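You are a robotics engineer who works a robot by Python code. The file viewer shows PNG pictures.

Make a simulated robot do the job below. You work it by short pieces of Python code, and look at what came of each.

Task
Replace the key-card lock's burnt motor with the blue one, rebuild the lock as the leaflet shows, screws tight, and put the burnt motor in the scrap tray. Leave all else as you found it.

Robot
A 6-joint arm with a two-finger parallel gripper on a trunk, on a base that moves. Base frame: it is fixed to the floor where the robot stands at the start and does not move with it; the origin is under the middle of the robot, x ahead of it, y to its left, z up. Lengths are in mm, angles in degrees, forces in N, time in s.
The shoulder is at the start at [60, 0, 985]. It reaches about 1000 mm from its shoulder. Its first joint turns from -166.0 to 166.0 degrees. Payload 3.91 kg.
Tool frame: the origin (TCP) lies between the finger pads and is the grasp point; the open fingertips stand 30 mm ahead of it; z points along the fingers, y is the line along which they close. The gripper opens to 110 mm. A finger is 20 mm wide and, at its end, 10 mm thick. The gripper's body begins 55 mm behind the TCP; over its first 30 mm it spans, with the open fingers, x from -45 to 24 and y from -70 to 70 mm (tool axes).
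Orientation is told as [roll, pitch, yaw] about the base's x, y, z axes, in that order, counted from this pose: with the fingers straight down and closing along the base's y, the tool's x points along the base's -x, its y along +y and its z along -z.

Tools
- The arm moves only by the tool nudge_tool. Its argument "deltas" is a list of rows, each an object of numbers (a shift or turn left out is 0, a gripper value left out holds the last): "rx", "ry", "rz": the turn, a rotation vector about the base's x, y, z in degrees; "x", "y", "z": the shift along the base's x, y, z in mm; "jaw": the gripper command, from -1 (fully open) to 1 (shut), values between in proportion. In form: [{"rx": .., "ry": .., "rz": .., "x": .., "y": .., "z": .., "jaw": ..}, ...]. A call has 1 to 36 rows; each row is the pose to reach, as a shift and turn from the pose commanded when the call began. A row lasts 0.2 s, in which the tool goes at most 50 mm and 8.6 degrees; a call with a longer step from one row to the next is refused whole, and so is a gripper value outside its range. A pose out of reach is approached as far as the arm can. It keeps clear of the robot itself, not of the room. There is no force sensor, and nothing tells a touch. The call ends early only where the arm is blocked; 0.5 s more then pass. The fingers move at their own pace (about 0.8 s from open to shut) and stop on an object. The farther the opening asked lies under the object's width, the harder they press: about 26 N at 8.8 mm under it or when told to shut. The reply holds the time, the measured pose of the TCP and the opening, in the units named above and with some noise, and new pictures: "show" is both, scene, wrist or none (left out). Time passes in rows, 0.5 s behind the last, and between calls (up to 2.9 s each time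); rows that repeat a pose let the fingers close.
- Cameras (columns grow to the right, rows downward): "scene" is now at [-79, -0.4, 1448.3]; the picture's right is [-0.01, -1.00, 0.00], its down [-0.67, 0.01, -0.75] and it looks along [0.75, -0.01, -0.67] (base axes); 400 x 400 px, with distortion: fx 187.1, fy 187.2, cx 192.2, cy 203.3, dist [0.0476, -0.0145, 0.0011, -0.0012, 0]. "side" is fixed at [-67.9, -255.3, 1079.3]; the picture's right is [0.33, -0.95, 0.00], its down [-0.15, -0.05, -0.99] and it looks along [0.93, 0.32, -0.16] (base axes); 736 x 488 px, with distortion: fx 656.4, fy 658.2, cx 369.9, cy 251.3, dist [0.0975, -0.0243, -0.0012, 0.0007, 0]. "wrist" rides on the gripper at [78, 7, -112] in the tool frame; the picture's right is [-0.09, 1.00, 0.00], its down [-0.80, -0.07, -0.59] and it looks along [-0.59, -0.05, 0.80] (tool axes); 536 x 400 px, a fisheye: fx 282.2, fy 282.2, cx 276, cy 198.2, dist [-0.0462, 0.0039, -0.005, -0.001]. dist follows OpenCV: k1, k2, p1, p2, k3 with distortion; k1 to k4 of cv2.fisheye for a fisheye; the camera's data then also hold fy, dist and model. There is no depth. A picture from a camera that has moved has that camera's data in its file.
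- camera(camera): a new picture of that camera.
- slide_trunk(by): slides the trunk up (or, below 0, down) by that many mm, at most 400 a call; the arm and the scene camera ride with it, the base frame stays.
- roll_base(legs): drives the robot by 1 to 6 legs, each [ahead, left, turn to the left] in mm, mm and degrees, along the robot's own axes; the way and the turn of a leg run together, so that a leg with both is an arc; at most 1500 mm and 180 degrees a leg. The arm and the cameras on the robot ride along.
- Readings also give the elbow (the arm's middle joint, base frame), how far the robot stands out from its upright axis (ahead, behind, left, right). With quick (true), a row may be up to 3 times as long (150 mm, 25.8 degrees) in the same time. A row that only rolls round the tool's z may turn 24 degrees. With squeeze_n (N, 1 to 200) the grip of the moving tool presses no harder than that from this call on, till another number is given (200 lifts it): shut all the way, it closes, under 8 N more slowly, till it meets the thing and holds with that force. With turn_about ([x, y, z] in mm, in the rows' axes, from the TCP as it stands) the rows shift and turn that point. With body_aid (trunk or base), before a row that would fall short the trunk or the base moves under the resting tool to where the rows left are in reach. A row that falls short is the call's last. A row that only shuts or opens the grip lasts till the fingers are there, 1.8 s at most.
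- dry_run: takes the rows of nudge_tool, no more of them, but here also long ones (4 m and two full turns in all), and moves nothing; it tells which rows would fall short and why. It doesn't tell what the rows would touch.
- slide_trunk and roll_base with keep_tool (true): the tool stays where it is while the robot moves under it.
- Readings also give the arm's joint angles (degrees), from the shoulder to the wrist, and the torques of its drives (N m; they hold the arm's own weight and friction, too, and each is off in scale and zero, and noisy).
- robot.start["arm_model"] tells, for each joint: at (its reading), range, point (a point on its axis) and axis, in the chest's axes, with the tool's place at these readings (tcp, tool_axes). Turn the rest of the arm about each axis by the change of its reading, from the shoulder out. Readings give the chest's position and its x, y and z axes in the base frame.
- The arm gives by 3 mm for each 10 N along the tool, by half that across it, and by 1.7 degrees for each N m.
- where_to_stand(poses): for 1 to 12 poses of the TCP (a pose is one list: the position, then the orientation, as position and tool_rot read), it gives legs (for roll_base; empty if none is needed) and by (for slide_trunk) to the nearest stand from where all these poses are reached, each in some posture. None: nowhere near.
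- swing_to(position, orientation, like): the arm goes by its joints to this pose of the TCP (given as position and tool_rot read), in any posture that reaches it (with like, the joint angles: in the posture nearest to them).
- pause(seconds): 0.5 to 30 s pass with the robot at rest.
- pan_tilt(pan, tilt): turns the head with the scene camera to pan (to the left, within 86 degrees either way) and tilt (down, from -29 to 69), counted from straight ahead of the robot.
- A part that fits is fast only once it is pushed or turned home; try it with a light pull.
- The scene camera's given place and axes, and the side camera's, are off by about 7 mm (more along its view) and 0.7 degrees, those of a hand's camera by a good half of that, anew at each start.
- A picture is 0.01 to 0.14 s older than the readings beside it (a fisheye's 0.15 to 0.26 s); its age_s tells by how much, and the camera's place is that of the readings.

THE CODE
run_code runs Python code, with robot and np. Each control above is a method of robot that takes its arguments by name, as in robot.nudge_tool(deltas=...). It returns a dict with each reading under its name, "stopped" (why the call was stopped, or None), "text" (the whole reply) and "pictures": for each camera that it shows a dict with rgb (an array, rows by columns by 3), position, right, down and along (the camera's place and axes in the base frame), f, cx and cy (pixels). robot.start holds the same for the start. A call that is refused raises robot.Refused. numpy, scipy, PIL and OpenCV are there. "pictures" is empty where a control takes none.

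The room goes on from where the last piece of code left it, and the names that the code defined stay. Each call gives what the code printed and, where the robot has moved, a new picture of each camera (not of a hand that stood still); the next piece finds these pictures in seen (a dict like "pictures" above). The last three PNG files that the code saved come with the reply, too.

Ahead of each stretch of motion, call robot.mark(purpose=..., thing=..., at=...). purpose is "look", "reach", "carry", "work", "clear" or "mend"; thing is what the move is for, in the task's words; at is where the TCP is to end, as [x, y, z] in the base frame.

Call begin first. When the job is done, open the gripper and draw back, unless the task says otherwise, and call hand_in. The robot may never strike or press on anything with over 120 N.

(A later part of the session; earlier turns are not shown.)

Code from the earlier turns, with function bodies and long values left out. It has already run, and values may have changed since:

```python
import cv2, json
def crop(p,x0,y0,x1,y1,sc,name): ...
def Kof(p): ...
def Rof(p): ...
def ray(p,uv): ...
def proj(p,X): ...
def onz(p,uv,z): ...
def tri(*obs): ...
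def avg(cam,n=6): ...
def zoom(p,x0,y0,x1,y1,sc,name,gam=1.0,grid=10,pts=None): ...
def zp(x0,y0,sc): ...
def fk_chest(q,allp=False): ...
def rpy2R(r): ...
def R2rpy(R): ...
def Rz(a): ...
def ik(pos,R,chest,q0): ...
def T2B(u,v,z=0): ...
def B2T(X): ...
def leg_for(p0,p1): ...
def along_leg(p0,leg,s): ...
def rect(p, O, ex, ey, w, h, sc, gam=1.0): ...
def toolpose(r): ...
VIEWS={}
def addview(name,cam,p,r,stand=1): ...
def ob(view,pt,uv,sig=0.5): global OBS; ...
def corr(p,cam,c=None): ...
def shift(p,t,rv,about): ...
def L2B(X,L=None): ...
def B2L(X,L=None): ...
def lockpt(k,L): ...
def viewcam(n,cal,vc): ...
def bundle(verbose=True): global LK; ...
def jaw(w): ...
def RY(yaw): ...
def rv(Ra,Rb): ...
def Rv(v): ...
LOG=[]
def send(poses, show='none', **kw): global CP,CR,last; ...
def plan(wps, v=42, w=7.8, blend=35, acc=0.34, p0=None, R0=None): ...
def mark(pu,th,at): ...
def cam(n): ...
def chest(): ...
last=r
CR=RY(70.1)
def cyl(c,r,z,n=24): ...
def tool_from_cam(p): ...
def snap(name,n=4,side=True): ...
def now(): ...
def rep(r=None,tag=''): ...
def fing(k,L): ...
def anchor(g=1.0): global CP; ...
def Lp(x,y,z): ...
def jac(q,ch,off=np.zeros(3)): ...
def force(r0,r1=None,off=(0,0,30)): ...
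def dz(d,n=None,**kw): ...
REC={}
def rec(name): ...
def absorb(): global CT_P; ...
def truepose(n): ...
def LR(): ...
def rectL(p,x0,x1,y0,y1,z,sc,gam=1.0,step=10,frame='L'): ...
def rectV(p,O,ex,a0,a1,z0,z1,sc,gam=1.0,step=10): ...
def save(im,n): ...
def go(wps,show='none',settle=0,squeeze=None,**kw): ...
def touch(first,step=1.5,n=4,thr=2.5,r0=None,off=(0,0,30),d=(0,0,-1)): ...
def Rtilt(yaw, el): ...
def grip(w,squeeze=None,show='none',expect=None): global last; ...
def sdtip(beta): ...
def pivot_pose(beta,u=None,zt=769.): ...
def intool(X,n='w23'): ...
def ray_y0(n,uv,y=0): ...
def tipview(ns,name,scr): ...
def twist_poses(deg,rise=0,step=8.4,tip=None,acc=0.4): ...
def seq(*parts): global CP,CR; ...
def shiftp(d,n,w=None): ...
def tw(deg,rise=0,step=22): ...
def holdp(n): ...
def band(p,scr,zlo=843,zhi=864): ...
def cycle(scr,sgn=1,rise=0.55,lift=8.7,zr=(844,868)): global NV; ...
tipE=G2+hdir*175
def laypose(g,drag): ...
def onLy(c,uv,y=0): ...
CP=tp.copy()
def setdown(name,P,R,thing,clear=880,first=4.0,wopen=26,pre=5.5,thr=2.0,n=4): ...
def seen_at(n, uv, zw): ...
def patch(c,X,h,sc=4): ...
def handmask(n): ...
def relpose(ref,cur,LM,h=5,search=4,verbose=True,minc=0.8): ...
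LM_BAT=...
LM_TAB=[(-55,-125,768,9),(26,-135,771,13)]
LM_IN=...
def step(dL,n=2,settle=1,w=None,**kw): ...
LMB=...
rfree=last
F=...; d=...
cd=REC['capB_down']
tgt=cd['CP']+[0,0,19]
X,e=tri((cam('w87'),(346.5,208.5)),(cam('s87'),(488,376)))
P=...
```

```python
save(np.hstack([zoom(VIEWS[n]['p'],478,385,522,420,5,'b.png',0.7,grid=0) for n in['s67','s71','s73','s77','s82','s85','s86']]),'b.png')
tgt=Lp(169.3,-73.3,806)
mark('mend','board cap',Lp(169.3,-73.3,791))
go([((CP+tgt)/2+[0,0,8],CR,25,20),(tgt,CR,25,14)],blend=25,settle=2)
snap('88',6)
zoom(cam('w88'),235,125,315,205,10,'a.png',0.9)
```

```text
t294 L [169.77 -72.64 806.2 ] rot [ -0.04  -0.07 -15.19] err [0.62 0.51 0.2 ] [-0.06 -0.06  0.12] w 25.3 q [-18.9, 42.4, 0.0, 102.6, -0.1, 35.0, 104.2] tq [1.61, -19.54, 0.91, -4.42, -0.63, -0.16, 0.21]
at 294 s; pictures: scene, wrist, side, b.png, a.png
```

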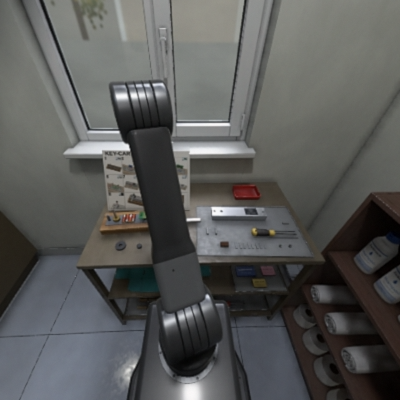

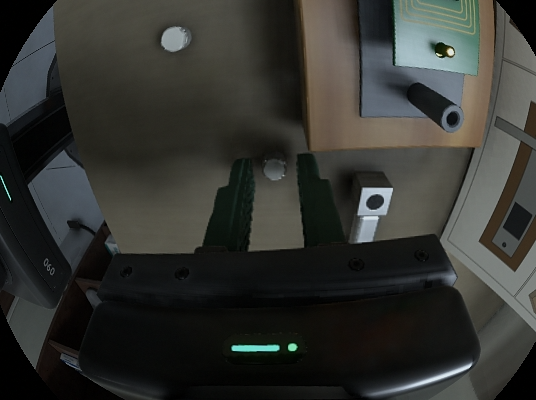

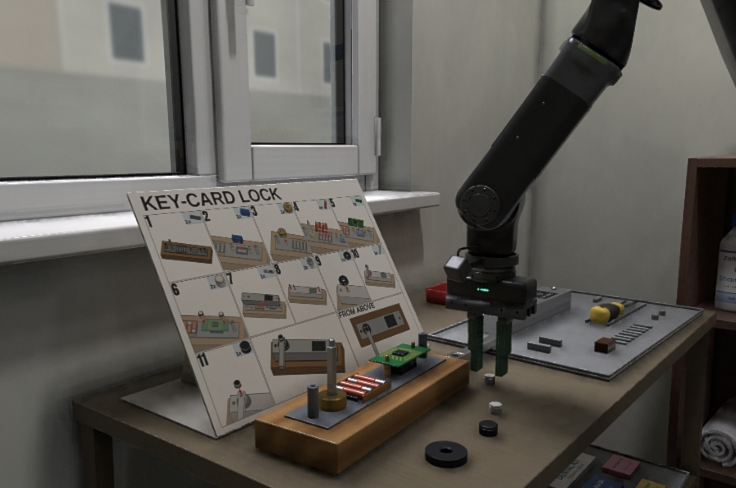

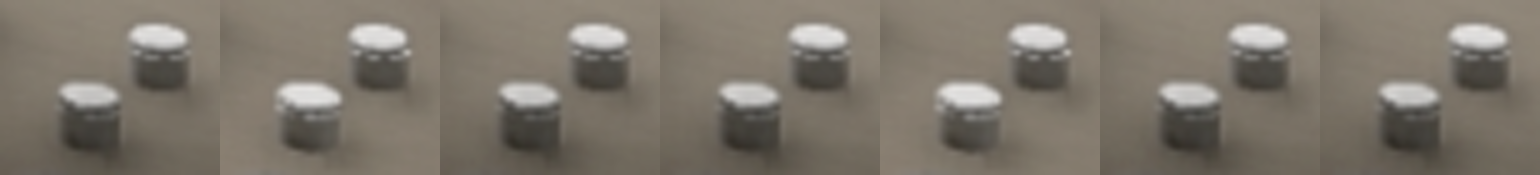

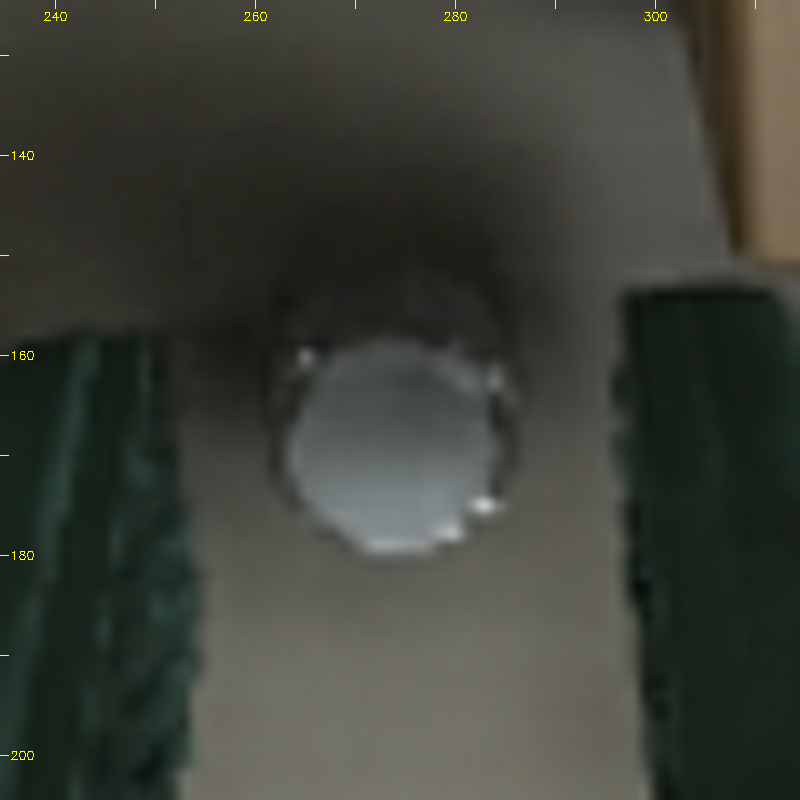

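```python
import inspect
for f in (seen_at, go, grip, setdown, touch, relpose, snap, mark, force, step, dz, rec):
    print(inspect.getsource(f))
print(CP, B2L(CP))
for k in REC: print(k, REC[k] if not isinstance(REC[k],dict) else {a:(np.round(b,2).tolist() if hasattr(b,'shape') and b.size<=3 else '..') for a,b in REC[k].items()})
```

```text
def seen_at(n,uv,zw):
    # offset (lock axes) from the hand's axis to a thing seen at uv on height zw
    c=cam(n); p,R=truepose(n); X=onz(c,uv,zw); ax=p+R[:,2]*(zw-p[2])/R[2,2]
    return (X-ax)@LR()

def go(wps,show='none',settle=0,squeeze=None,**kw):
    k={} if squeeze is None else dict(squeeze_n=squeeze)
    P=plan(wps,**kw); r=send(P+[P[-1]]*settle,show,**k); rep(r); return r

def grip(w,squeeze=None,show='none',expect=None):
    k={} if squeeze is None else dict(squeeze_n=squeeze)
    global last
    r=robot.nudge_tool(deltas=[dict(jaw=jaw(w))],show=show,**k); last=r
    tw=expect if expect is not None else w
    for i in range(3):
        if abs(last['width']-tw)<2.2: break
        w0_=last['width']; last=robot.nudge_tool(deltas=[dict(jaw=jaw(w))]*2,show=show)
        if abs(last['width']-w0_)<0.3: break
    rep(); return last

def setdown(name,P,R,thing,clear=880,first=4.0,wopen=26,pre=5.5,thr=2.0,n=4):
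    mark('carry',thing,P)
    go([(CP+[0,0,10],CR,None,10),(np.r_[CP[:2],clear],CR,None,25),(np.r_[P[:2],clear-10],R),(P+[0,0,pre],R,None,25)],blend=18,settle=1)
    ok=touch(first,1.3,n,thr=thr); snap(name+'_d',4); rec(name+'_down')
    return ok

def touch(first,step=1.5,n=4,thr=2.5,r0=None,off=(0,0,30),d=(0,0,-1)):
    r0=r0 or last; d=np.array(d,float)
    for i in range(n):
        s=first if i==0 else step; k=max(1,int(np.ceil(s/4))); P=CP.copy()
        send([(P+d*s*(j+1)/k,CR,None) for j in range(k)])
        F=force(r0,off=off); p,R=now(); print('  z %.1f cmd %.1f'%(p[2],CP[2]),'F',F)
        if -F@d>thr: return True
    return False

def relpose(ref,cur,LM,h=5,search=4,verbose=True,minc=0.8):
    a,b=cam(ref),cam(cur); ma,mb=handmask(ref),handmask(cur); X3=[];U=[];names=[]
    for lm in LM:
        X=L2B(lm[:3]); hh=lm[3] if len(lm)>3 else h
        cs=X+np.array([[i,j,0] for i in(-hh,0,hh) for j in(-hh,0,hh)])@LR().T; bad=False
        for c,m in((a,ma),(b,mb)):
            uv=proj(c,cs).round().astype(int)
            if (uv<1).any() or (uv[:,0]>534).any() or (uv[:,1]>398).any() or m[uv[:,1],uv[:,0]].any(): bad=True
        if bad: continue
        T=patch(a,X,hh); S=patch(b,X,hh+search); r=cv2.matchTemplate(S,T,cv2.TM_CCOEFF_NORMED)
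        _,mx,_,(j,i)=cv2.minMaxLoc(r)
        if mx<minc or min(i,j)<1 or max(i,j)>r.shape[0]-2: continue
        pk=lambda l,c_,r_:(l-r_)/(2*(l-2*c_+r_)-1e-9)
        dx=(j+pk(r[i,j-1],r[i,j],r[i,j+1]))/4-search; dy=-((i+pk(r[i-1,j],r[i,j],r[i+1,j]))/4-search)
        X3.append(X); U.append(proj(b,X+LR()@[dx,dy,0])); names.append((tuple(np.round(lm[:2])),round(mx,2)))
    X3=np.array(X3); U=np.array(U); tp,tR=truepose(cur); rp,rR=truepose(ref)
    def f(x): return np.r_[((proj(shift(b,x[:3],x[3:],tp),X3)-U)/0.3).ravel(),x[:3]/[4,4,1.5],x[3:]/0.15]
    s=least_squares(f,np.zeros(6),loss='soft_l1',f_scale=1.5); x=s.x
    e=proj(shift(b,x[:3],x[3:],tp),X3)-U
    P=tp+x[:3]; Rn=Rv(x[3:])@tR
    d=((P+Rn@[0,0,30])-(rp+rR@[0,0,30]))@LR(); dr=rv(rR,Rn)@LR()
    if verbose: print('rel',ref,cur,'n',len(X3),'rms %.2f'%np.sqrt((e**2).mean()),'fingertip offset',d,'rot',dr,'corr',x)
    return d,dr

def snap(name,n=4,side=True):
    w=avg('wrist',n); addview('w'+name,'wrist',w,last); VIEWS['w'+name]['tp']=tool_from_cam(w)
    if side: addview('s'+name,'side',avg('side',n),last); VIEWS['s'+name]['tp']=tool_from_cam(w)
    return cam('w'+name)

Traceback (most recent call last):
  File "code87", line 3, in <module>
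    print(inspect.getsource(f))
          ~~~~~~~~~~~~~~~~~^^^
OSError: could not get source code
at 294 s; pictures: none, as the robot has not moved
```

```python
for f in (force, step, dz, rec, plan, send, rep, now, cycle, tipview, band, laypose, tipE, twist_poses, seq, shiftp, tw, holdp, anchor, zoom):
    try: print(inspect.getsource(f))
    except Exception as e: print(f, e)
print(CP, B2L(CP))
for k in REC: 
    v=REC[k]
    print(k, type(v), v.keys() if isinstance(v,dict) else len(v))
    break
```

```text
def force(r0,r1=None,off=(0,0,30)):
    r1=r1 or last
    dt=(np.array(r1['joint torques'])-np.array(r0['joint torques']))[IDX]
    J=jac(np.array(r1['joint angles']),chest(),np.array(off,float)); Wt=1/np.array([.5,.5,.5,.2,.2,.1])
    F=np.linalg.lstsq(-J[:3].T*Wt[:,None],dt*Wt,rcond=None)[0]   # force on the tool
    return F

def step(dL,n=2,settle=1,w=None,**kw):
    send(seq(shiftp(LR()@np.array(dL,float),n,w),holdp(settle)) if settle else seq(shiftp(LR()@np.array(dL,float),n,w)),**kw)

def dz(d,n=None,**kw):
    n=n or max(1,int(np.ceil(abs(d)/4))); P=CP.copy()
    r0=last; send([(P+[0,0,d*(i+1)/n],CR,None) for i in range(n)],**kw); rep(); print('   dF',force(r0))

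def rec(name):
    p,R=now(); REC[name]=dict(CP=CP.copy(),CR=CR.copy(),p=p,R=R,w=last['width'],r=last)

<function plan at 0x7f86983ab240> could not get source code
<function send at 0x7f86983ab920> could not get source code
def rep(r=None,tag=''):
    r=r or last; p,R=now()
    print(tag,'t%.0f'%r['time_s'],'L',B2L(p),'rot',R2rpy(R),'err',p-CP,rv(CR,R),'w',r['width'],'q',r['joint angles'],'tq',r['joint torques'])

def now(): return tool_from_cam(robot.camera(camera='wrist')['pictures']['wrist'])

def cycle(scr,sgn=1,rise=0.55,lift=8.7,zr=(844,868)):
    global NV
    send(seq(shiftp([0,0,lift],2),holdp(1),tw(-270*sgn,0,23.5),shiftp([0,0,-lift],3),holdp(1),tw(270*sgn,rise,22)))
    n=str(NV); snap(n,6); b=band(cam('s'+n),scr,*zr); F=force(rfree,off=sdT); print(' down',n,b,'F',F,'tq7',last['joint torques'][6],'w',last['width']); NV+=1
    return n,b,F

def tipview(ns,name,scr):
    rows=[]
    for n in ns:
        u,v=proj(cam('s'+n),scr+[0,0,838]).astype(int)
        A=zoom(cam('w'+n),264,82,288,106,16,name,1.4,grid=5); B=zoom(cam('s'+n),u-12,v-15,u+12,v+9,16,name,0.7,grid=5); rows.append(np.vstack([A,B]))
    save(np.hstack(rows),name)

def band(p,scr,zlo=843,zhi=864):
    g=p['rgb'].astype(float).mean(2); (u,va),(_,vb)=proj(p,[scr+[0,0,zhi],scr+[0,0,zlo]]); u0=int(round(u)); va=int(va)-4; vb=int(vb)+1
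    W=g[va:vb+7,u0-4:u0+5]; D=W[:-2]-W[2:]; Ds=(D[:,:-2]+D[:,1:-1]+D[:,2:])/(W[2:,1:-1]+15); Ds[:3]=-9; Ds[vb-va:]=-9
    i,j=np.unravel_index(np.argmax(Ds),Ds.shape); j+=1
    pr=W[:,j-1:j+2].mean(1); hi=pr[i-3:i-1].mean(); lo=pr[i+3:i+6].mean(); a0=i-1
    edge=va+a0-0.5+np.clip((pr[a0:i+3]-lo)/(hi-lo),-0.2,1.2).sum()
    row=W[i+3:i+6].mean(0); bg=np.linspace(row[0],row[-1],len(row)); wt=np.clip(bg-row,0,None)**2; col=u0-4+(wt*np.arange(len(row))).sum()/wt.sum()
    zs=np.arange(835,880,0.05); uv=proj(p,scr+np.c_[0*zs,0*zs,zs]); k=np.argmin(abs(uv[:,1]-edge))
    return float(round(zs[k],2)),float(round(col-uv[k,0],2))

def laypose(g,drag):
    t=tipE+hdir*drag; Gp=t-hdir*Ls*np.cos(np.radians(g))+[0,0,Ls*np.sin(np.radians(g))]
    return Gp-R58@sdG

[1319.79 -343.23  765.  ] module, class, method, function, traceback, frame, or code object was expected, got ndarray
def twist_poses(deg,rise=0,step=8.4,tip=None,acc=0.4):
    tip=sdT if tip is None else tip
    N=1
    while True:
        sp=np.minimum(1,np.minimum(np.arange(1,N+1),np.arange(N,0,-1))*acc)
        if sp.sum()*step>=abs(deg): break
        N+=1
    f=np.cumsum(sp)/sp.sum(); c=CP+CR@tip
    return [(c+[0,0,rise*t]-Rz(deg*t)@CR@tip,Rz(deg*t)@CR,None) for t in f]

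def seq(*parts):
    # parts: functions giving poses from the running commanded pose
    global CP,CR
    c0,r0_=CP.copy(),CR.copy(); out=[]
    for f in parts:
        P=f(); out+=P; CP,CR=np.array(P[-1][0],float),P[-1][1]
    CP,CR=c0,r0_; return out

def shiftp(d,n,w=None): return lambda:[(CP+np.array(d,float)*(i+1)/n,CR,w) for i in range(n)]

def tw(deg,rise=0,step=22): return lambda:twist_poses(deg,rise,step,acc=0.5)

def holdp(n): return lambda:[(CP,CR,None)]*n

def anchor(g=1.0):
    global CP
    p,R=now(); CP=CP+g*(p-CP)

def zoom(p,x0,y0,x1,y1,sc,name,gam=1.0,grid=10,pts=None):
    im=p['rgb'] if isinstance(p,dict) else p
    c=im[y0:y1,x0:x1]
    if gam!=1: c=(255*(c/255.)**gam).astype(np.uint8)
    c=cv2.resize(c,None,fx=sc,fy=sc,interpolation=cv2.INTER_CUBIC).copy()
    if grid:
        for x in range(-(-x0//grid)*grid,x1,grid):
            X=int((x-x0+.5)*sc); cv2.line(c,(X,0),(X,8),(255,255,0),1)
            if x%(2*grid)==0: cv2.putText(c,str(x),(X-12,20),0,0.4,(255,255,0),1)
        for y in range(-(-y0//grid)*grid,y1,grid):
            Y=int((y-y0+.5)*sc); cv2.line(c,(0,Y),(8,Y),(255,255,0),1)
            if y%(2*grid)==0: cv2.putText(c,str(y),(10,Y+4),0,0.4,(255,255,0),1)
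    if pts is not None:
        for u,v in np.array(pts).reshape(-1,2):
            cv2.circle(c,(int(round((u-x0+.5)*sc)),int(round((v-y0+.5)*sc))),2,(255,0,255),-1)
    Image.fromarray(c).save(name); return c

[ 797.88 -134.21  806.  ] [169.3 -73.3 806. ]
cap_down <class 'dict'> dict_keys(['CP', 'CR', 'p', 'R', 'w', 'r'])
at 294 s; pictures: none, as the robot has not moved
```

```python
for k,v in REC.items():
    print(k,'L',np.round(B2L(v['CP']),2),'rot',np.round(R2rpy(v['CR']),1),'w',v['w'])
snap('89',6)
A=zoom(cam('w89'),200,90,350,240,5,'a.png',1.0)
zoom(cam('w89'),0,0,536,400,2,'b.png',1.0,grid=20)
zoom(cam('s89'),0,0,736,488,1.5,'c.png',1.0,grid=20) if False else save(cv2.resize(cam('s89')['rgb'],None,fx=1.5,fy=1.5,interpolation=cv2.INTER_CUBIC),'c.png')
for z in (770,771.5): print(z, seen_at('w89',(273.7,169.3),z))
print(truepose('w89')[0], CP)
```

```text
cap_down L [  24.73 -135.07  790.3 ] rot [ 0.   0.  74.8] w 19.8
Traceback (most recent call last):
  File "code89", line 2, in <module>
    print(k,'L',np.round(B2L(v['CP']),2),'rot',np.round(R2rpy(v['CR']),1),'w',v['w'])
                                                                              ~^^^^^
KeyError: 'w'
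at 294 s; pictures: none, as the robot has not moved
```

```python
for k,v in REC.items():
    try: print(k,'L',np.round(B2L(v['CP']),2),'rot',np.round(R2rpy(v['CR']),1),'w',v.get('w'))
    except Exception as e: print(k,e)
snap('89',6)
A=zoom(cam('w89'),200,90,350,240,5,'a.png',1.0)
zoom(cam('w89'),0,0,536,400,2,'b.png',1.0,grid=20)
save(cv2.resize(cam('s89')['rgb'],None,fx=1.5,fy=1.5,interpolation=cv2.INTER_CUBIC),'c.png')
for z in (770,771.5): print(z, seen_at('w89',(273.7,169.3),z))
print(truepose('w89')[0], CP)
```

```text
cap_down L [  24.73 -135.07  790.3 ] rot [ 0.   0.  74.8] w 19.8
cap_seat L [-85.46  -0.24 896.8 ] rot [  0.   0. -40.] w None
handle_seat L [-85.13   0.34 879.  ] rot [ 0.   0.  74.6] w 21.2
handle_down L [199.47 -10.54 793.  ] rot [  0.    0.  160.8] w 21.2
rose_seat L [-84.49  -0.36 865.3 ] rot [  0.    0.  164.8] w 42.9
rose_down L [ -54.76 -124.88  790.5 ] rot [  0.    0.  164.8] w 42.9
sd_pick L [ 557.75 -118.18  800.76] rot [  0.   32.  158.6] w 41.7
s2_engaged_out L [ 116.74    1.65 1036.8 ] rot [   0.    0. -102.] w None
s1_engaged_out L [-119.7     1.64 1036.55] rot [  0.   0. -80.] w None
sd_down L [ 542.09 -117.23  801.09] rot [  0.   32.  158.6] w 31.4
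cover_seat L [-15.02  -0.06 837.5 ] rot [  0.    0.  -15.4] w 58.6
cover_down L [483.05   3.29 802.5 ] rot [  0.    0.  -21.4] w 58.7
capA_seat L [ 29.17   0.25 849.5 ] rot [  0.    0.  -15.3] w 14.0
capA_down L [  84.98 -119.95  788.9 ] rot [  0.    0.  -15.3] w 14.0
capB_seat L [ 92.42   0.89 849.5 ] rot [  0.    0.  -15.3] w 13.7
capB_down L [ 129.98 -119.94  789.5 ] rot [  0.    0.  -15.3] w 13.7
board_seat L [ 59.69   1.24 839.  ] rot [  0.    0.  -15.3] w 43.4
board_down L [349.9 -88.9 798. ] rot [  0.    0.  -20.8] w 43.4
motor_seat L [ 60.3    1.07 834.43] rot [  0.    0.  -15.3] w 18.9
burnt_down L [ 392.32 -166.96  800.4 ] rot [  0.    0.  -21.5] w 18.9
770 [ 3.22 -0.9   0.  ]
771.5 [ 2.35 -0.81  0.  ]
[ 798.51 -133.7   806.2 ] [ 797.88 -134.21  806.  ]
at 294 s; pictures: a.png, b.png, c.png
```

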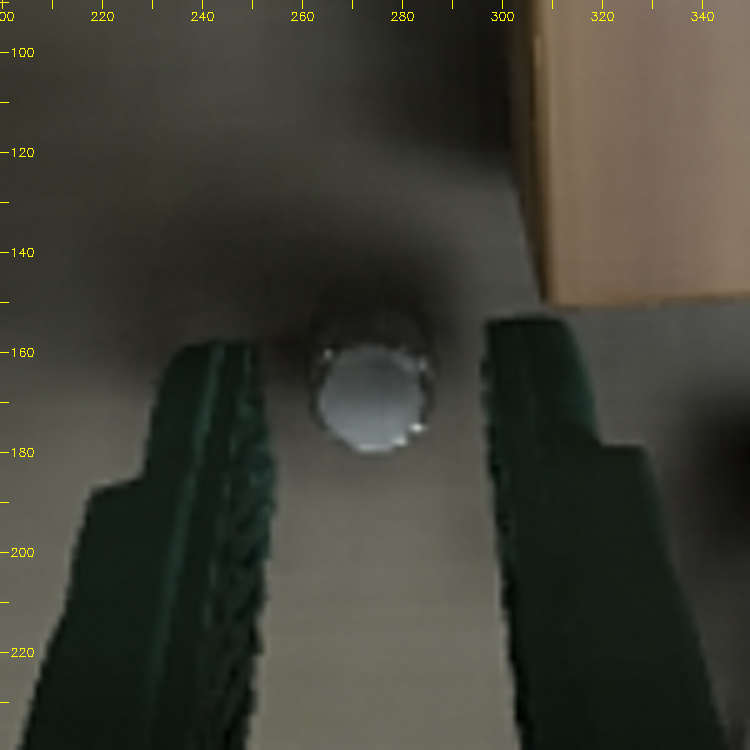

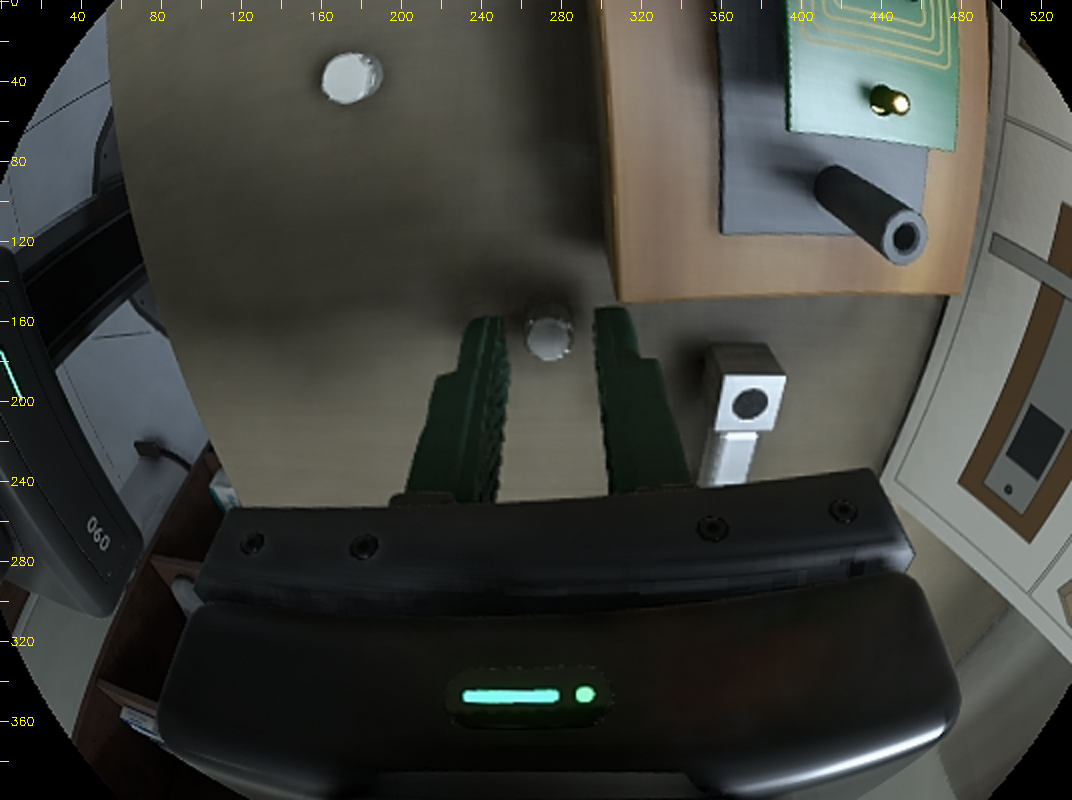

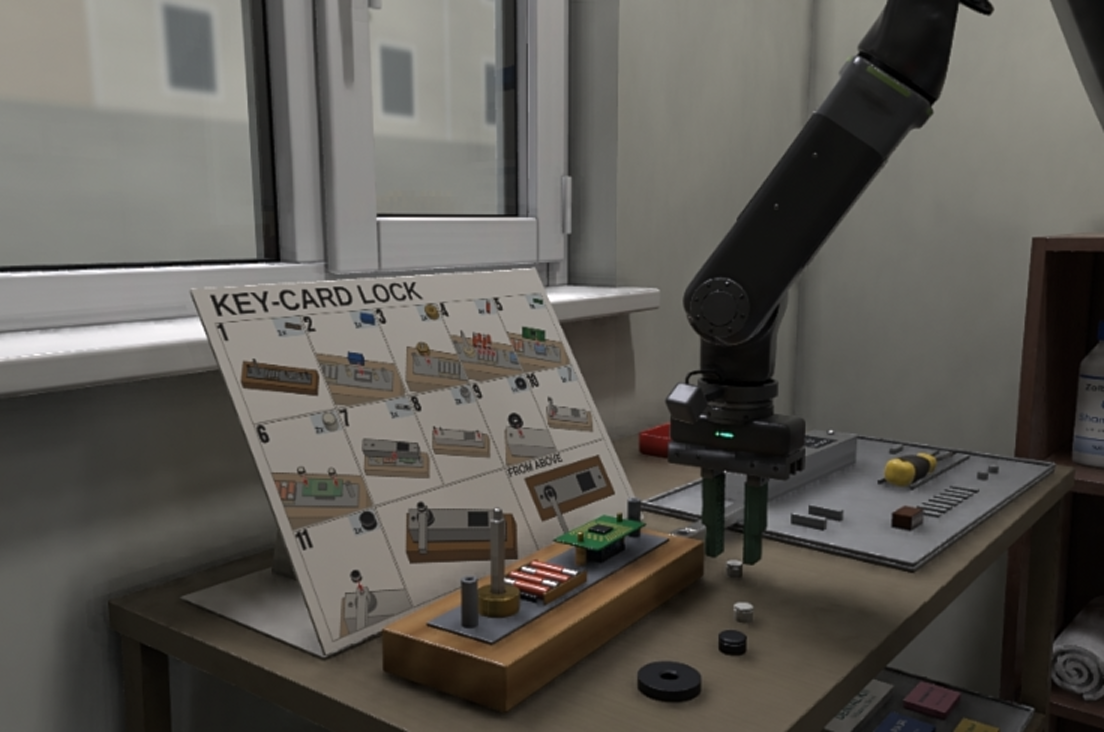

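```python
P=Lp(171.4,-74.1,792.0)
mark('reach','white push cap',P)
go([(Lp(171.4,-74.1,800),CR,None,10),(P,CR,None,6)],blend=3,settle=1)
r_pre=last
grip(0,200,expect=14)
snap('90',5); rec('capB_pick')
print('F',force(r_pre))
A=zoom(cam('w90'),225,120,325,220,7,'a.png',0.8); B=zoom(cam('w65'),225,120,325,220,7,'a.png',0.8); save(np.hstack([A,B]),'a.png')
```

```text
t296 L [170.23 -75.   792.27] rot [ -0.05  -0.19 -15.2 ] err [-1.37 -0.56  0.27] [-0.1  -0.17  0.11] w 25.3 q [-18.7, 44.2, 0.0, 102.9, -0.1, 32.8, 104.0] tq [1.13, -19.47, 1.16, -3.78, -0.57, 0.02, 0.24]
 t296 L [170.8  -75.19 792.61] rot [ -0.12  -0.22 -15.19] err [-0.86 -0.89  0.61] [-0.17 -0.18  0.12] w 14.0 q [-18.6, 44.2, 0.0, 102.9, -0.1, 32.9, 104.0] tq [1.61, -19.31, 0.87, -4.47, -0.52, -0.14, 0.19]
F [-0.63 -0.92  0.82]
at 296 s; pictures: scene, wrist, side, a.png
```

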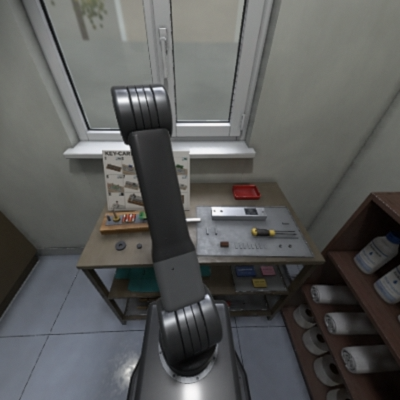

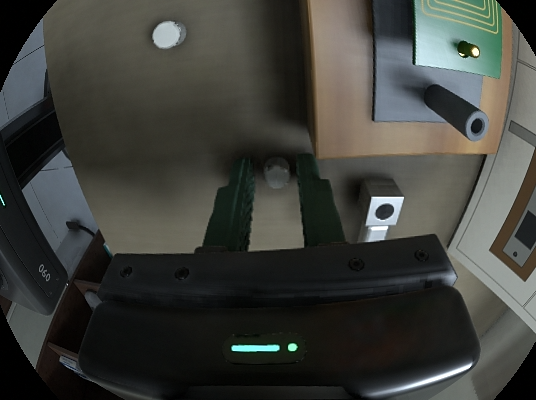

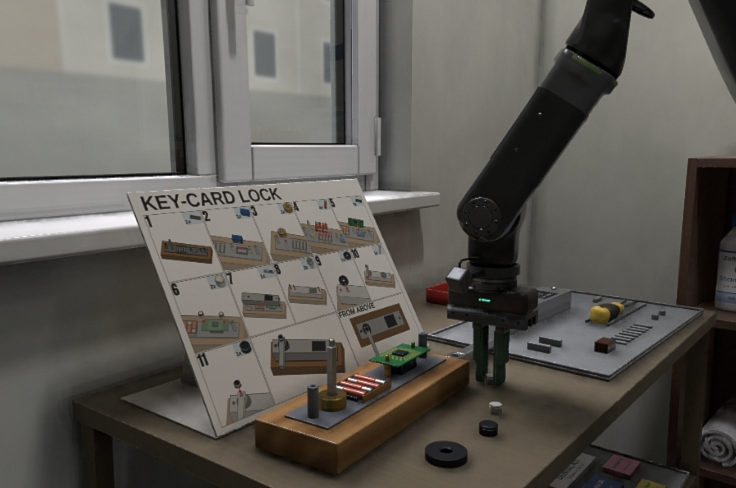

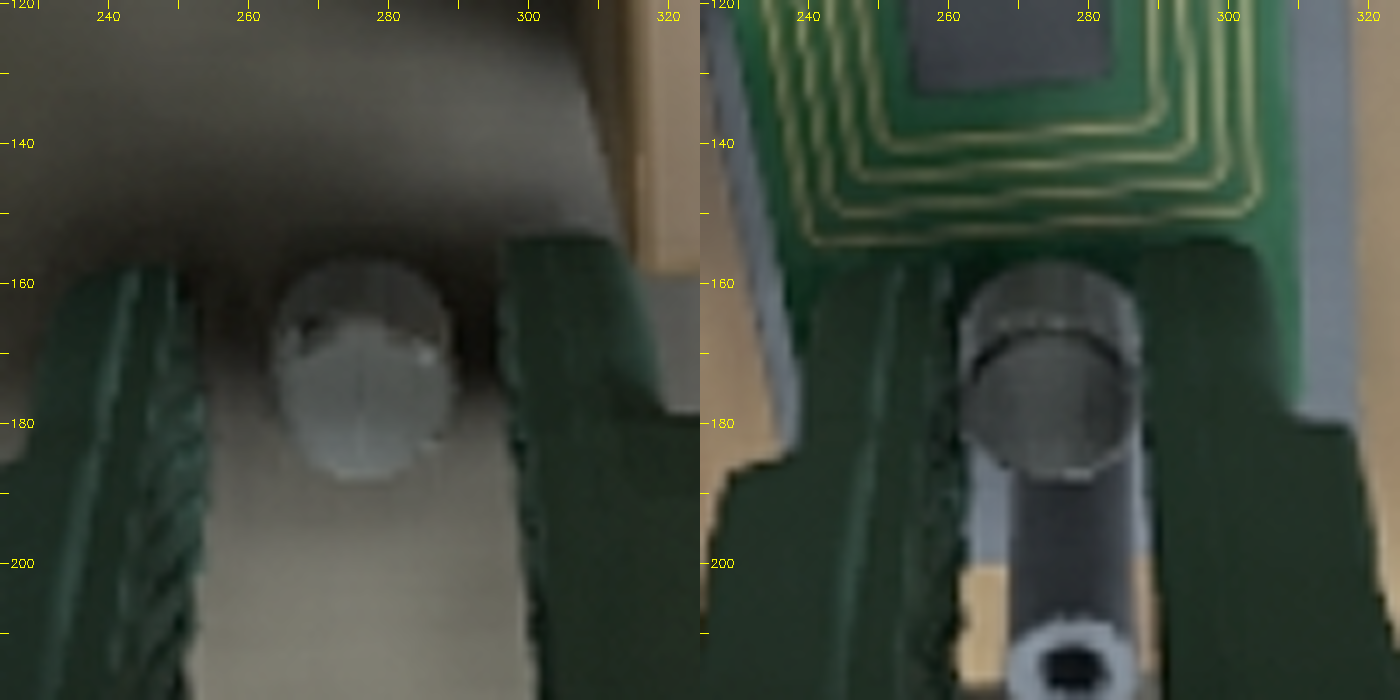

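```python
S=REC['capB_seat']
mark('carry','white push cap',S['CP'])
go([(CP+[0,0,12],CR,None,12),(Lp(168,-71,876),CR,None,30),(S['CP']+[0,0,26],S['CR'],None,35),(S['CP']+[0,0,10.5],S['CR'],None,12)],blend=16,settle=2)
snap('91',6)
print(LM_IN); print(LM_BAT); print(LMB); print(LM_TAB)
A=zoom(cam('w91'),225,120,325,220,7,'a.png',0.8); B=zoom(cam('w65'),225,120,325,220,7,'a.png',0.8); save(np.hstack([A,B]),'a.png')
save(np.hstack([cam('w91')['rgb'],cam('w65')['rgb']]),'b.png')
```

```text
t299 L [ 90.69  -0.05 858.95] rot [ -0.01  -0.11 -15.13] err [-1.91 -0.45 -1.05] [-0.04 -0.1   0.18] w 14.0 q [-25.3, 43.4, 0.0, 86.0, -0.1, 50.8, 110.6] tq [2.29, -21.65, 1.02, -6.63, -0.66, -0.15, 0.21]
[(-0.1, -23.6, 805), (-0.1, 23.6, 805), (-58.5, -23.2, 805), (-58.5, 23.2, 805), (-7.5, -9, 805), (-22, 9, 805), (-36.5, -9, 805), (-51, 9, 805), (-55, -125, 768, 9), (26, -135, 771, 13), (28.2, 0, 824, 3), (92, 0.2, 824, 3), (118, 0, 830.4, 6), (131, -29.3, 795.5), (131, 29.3, 795.5), (149, -54, 792.3), (149, 54, 792.3)]
[(-0.1, -23.6, 805), (-0.1, 23.6, 805), (-58.5, -23.2, 805), (-58.5, 23.2, 805), (-7.5, -9, 805), (-22, 9, 805), (-36.5, -9, 805), (-51, 9, 805)]
[(-0.1, -23.6, 805), (-0.1, 23.6, 805), (-58.5, -23.2, 805), (-58.5, 23.2, 805), (-7.5, -9, 805), (-22, 9, 805), (-36.5, -9, 805), (-51, 9, 805), (-55, -125, 768, 9), (26, -135, 771, 13), (131, -29.3, 795.5), (131, 29.3, 795.5), (149, -54, 792.3), (149, 54, 792.3), (85, -120, 771.5, 10), (130, -120, 771.5, 10), (118, 0, 830.4, 6)]
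[(-55, -125, 768, 9), (26, -135, 771, 13)]
at 299 s; pictures: scene, wrist, side, a.png, b.png
```

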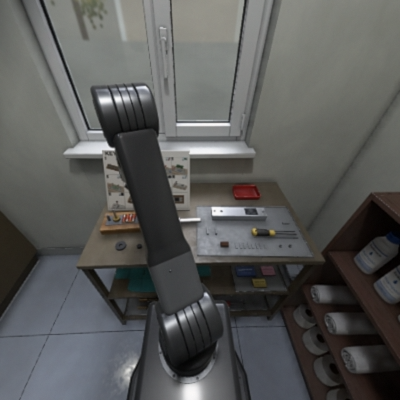

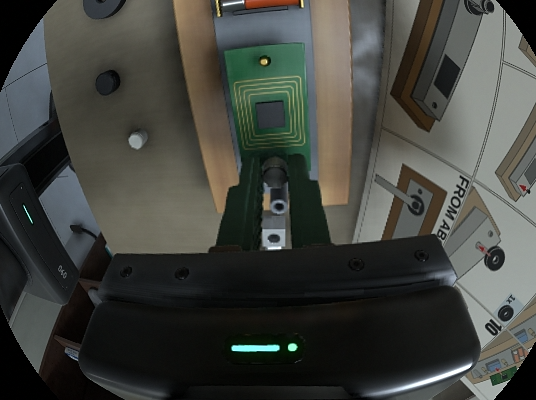

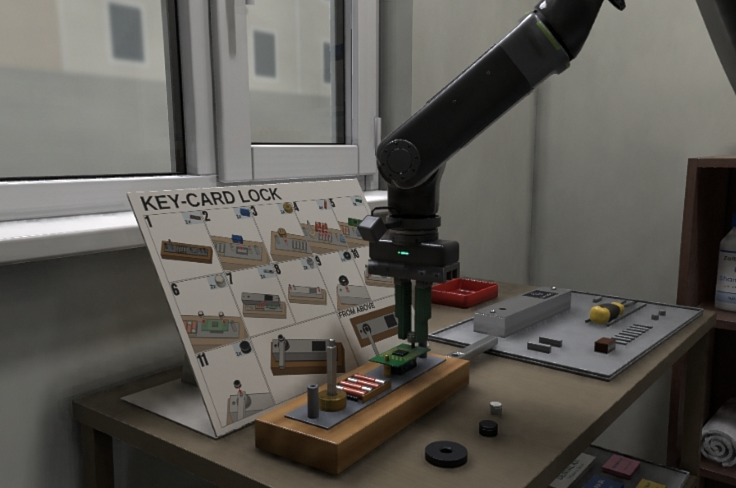

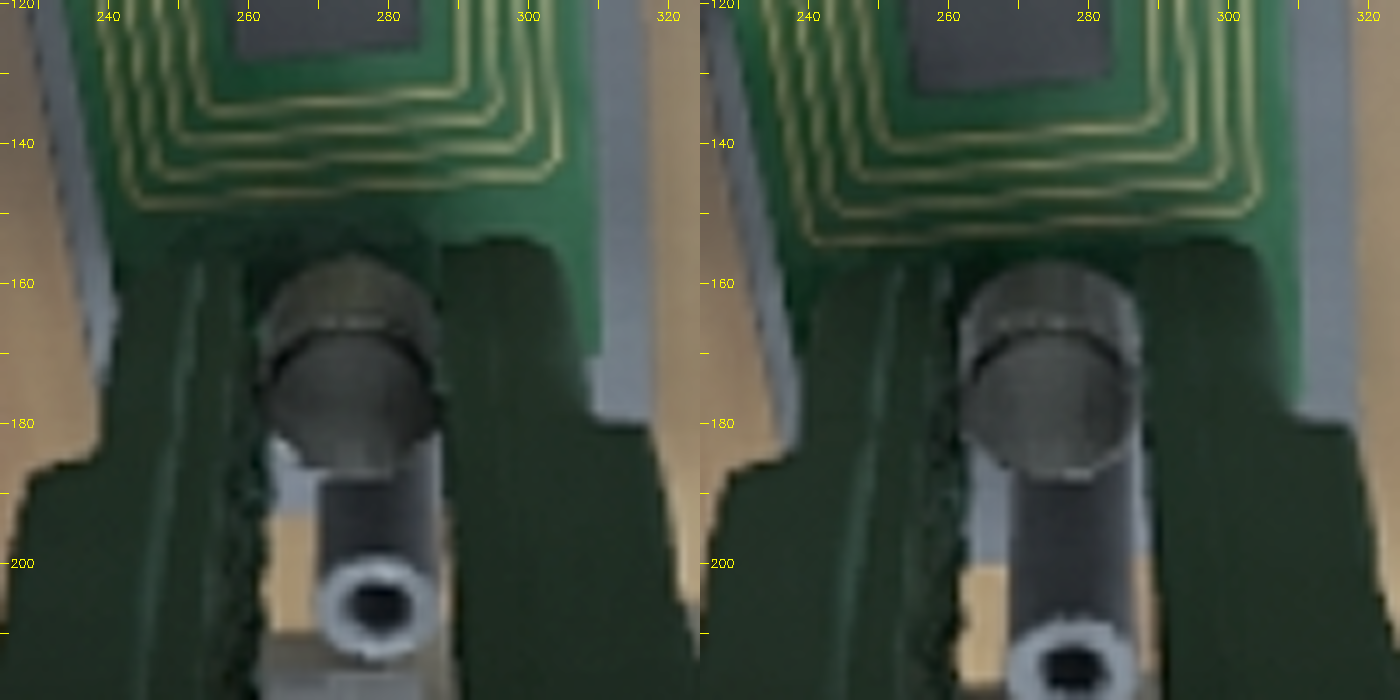

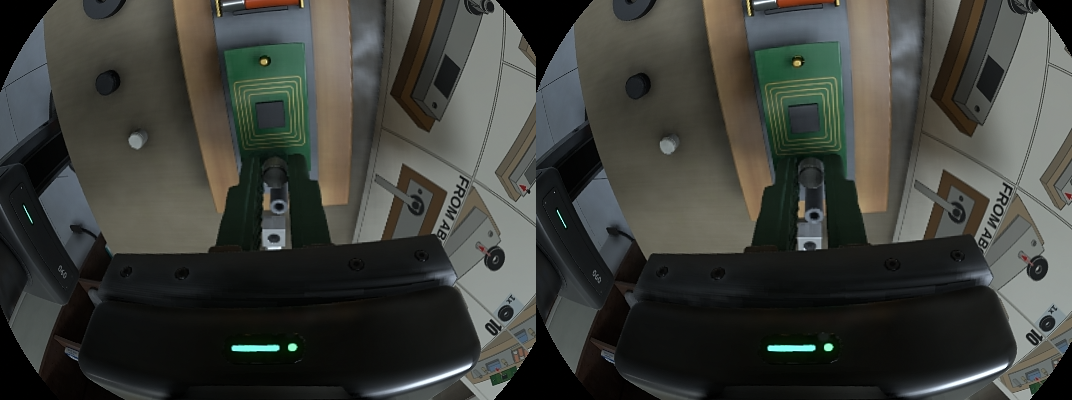

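```python
LMC=[l for l in LM_IN if tuple(l[:2])!=(92,0.2)]+[(118,0,830.4,4),(28.2,0,824,4)]
d,dr=relpose('w65','w91',LMC)
LMBd=[(60,0,819,9),(45,-12,816.5,6),(45,12,816.5,6),(75,-12,816.5,6),(75,12,816.5,6)]
d2,_=relpose('w65','w91',LMC+LMBd)
# cap-in-hand offset
def inhand(a,b,box,s=3):
    x0,y0,x1,y1=box; up=lambda im:cv2.resize(im.astype(np.float32).mean(2),None,fx=8,fy=8,interpolation=cv2.INTER_CUBIC)
    T=up(cam(a)['rgb'][y0:y1,x0:x1]); Sg=up(cam(b)['rgb'][y0-s:y1+s,x0-s:x1+s]); r=cv2.matchTemplate(Sg,T,cv2.TM_CCOEFF_NORMED); _,mx,_,(j,i)=cv2.minMaxLoc(r)
    return j/8-s,i/8-s,mx
print(inhand('w65','w91',(264,159,285,178)))
```

```text
rel w65 w91 n 5 rms 0.03 fingertip offset [-0.73 -0.49 10.01] rot [ 0.31 -0.44  0.32] corr [-0.03 -0.74 -0.57  0.03  0.01  0.04]
rel w65 w91 n 8 rms 0.33 fingertip offset [-0.92 -0.58  9.67] rot [ 0.28 -0.55  0.34] corr [-0.29 -0.75 -0.9  -0.03 -0.1   0.06]
(0.0, -0.125, 0.7682353854179382)
at 299 s; pictures: none, as the robot has not moved
```

```python
mark('work','white push cap',S['CP'])
r0=last
send(seq(shiftp(LR()@[0.8,0.5,-2.0],1),shiftp([0,0,-4.5],2),holdp(1))); rep(); print('F',force(r0))
snap('92',5); d,dr=relpose('w65','w92',LMC); print(inhand('w65','w92',(264,159,285,178)))
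```

```text
t300 L [ 91.12   1.48 853.62] rot [ -0.11  -0.07 -15.27] err [-2.    0.64  0.12] [-0.12 -0.04  0.04] w 14.0 q [-25.1, 43.9, 0.0, 86.0, 0.1, 50.2, 110.4] tq [2.6, -20.83, 1.16, -6.72, -1.14, -0.39, 0.21]
F [-1.59 -1.29  1.77]
rel w65 w92 n 5 rms 0.05 fingertip offset [0.15 0.24 6.22] rot [ 0.21 -0.41  0.25] corr [ 0.22 -1.59  0.98  0.02 -0.    0.11]
(0.0, -0.125, 0.8878695964813232)
at 300 s; pictures: scene, wrist, side
```

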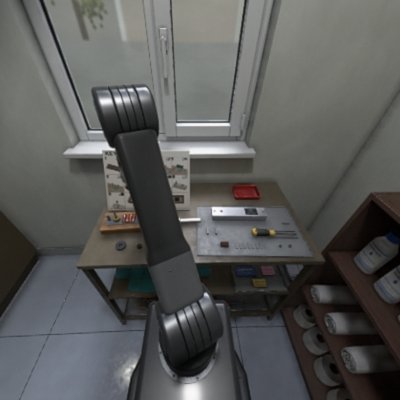

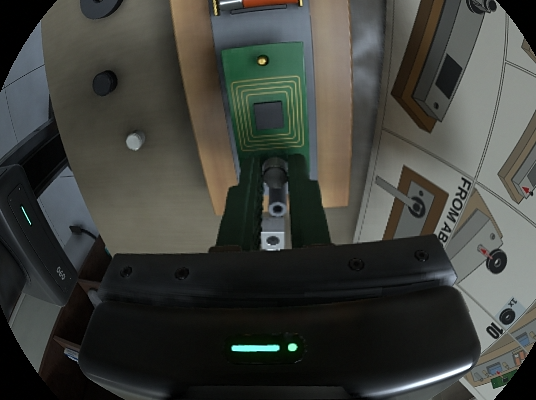

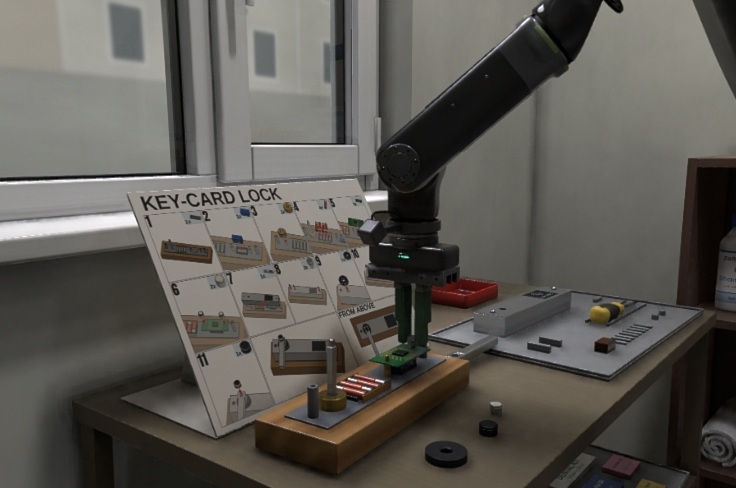

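```python
for k,s_ in enumerate((3.0,3.0)):
    send(seq(shiftp([0,0,-s_],1),holdp(1))); F=force(r0); rep(); print('F',F)
    n=str(93+k); snap(n,5); d,dr=relpose('w65','w'+n,LMC); print(inhand('w65','w'+n,(264,159,285,178)))
    if F[2]>7: break
```

```text
t300 L [ 91.58   1.   851.39] rot [ -0.1   -0.06 -15.19] err [-1.69  0.05  0.89] [-0.12 -0.03  0.12] w 14.0 q [-25.2, 44.2, 0.0, 86.2, 0.0, 49.8, 110.4] tq [2.68, -21.01, 1.08, -6.37, -1.07, -0.34, 0.2]
F [-1.53 -0.81  1.5 ]
rel w65 w93 n 5 rms 0.10 fingertip offset [ 0.19 -0.11  3.29] rot [ 0.22 -0.41  0.26] corr [-0.15 -1.35  0.28  0.02 -0.02  0.04]
(0.0, 0.0, 0.9243403077125549)
 t301 L [ 91.51   1.09 850.86] rot [ -0.11  -0.04 -15.19] err [-1.73  0.16  3.36] [-0.12 -0.01  0.12] w 14.0 q [-25.1, 44.3, 0.0, 86.1, 0.1, 49.7, 110.4] tq [3.02, -18.79, 1.01, -5.89, -0.92, -0.53, 0.17]
F [-1.98 -1.79  6.11]
rel w65 w94 n 5 rms 0.07 fingertip offset [ 0.3  -0.24  0.58] rot [ 0.22 -0.42  0.27] corr [-0.04 -1.61 -1.91  0.02 -0.04  0.04]
(-0.125, 0.0, 0.9343505501747131)
at 301 s; pictures: scene, wrist, side
```

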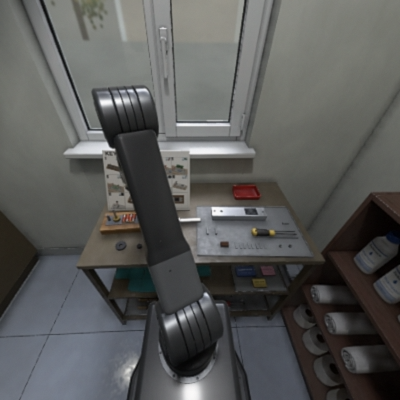

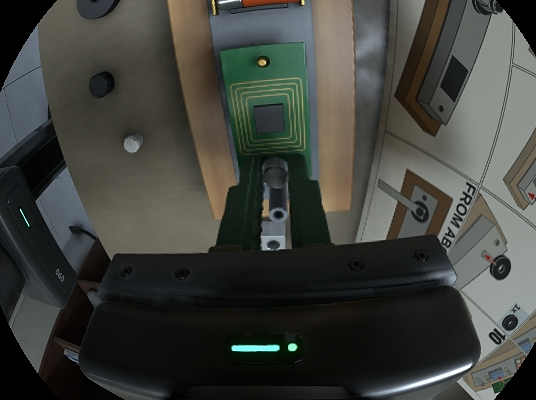

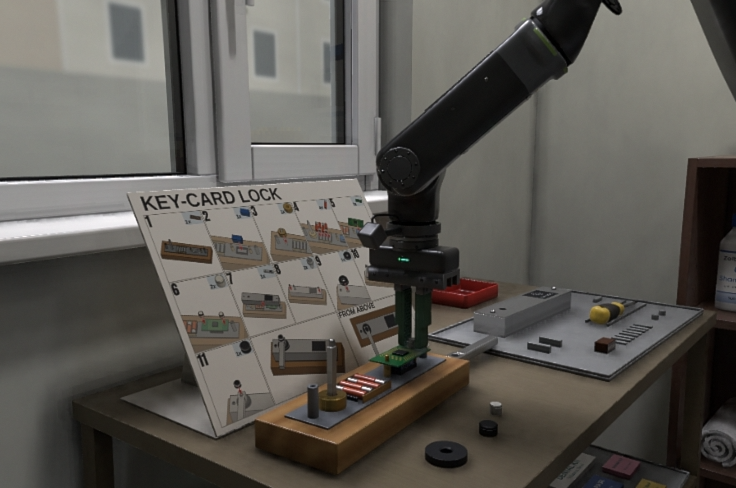

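```python
for k,s_ in enumerate((3.0,2.0)):
    send(seq(shiftp([0,0,-s_],1),holdp(1))); F=force(r0); rep(); print('F',F)
    n=str(95+k); snap(n,5); d,dr=relpose('w65','w'+n,LMC); print(inhand('w65','w'+n,(264,159,285,178)))
    if F[2]>18: break
A=zoom(cam('w'+n),225,120,325,220,7,'a.png',0.8); B=zoom(cam('w65'),225,120,325,220,7,'a.png',0.8); save(np.hstack([A,B]),'a.png')
```

```text
t301 L [ 92.36   0.16 850.65] rot [  0.11   0.03 -15.01] err [-1.15 -0.96  6.15] [ 0.11 -0.    0.31] w 14.0 q [-25.2, 44.3, 0.0, 86.2, 0.0, 49.4, 110.4] tq [2.48, -14.97, 1.08, -3.7, -0.41, -0.22, 0.19]
F [-1.13 -0.59 13.14]
rel w65 w95 n 5 rms 0.12 fingertip offset [ 0.27 -0.19  0.6 ] rot [ 0.32 -0.33  0.29] corr [-0.6  -0.5  -1.68 -0.09  0.01 -0.11]
(-0.375, 0.0, 0.44557952880859375)
 t302 L [ 92.37   0.32 850.65] rot [  0.02   0.03 -15.  ] err [-1.11 -0.81  8.15] [0.03 0.03 0.31] w 14.0 q [-25.1, 44.4, 0.0, 86.0, 0.0, 49.6, 110.3] tq [2.92, -12.91, 1.48, -3.14, -0.33, -0.8, 0.22]
F [-1.8  -2.64 18.22]
rel w65 w96 n 5 rms 0.08 fingertip offset [ 0.29 -0.2   0.39] rot [ 0.37 -0.38  0.3 ] corr [-0.66 -0.68 -1.88  0.03 -0.08 -0.11]
(-0.125, 0.125, 0.920400857925415)
at 302 s; pictures: scene, wrist, side, a.png
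```

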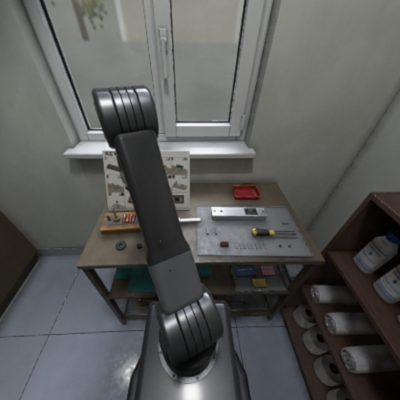

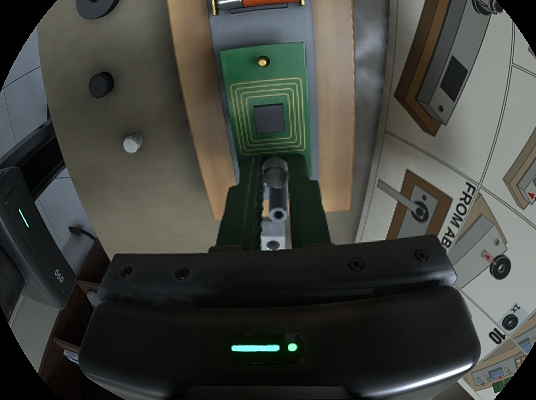

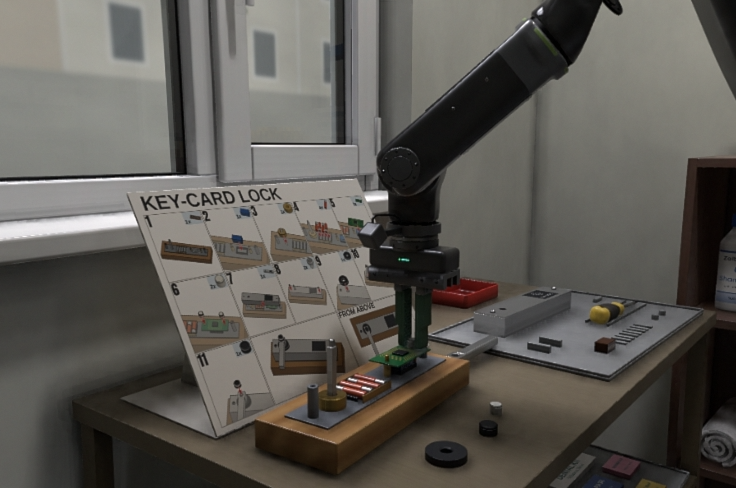

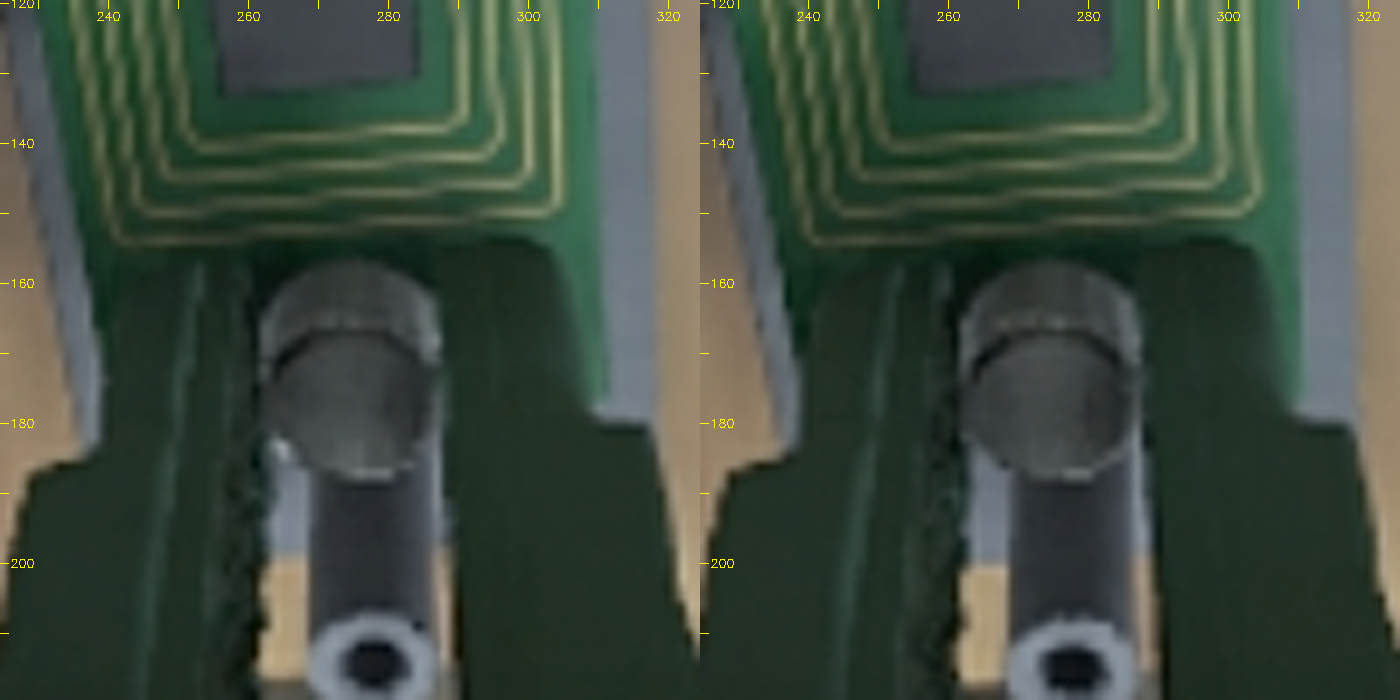

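```python
send(seq(shiftp([0,0,10.0],3),holdp(1))); F=force(r0); rep(); print('F',F, 'cmd',CP[2])
snap('97',5); d,dr=relpose('w65','w97',LMC); print(inhand('w65','w97',(264,159,285,178)))
```

```text
t303 L [ 90.19   1.83 849.52] rot [ -0.18   0.   -15.13] err [-2.81  1.22 -2.98] [-0.17  0.05  0.18] w 14.0 q [-25.1, 44.2, 0.0, 86.1, 0.2, 50.0, 110.3] tq [3.88, -23.2, 0.97, -8.46, -1.5, -0.58, 0.18]
F [-3.24 -2.36 -2.58] cmd 852.5
rel w65 w97 n 5 rms 0.04 fingertip offset [ 0.16 -0.28  0.53] rot [ 0.16 -0.38  0.25] corr [ 0.94 -2.64 -0.61  0.03 -0.04 -0.02]
(0.0, 0.0, 0.9297131299972534)
at 303 s; pictures: scene, wrist, side
```

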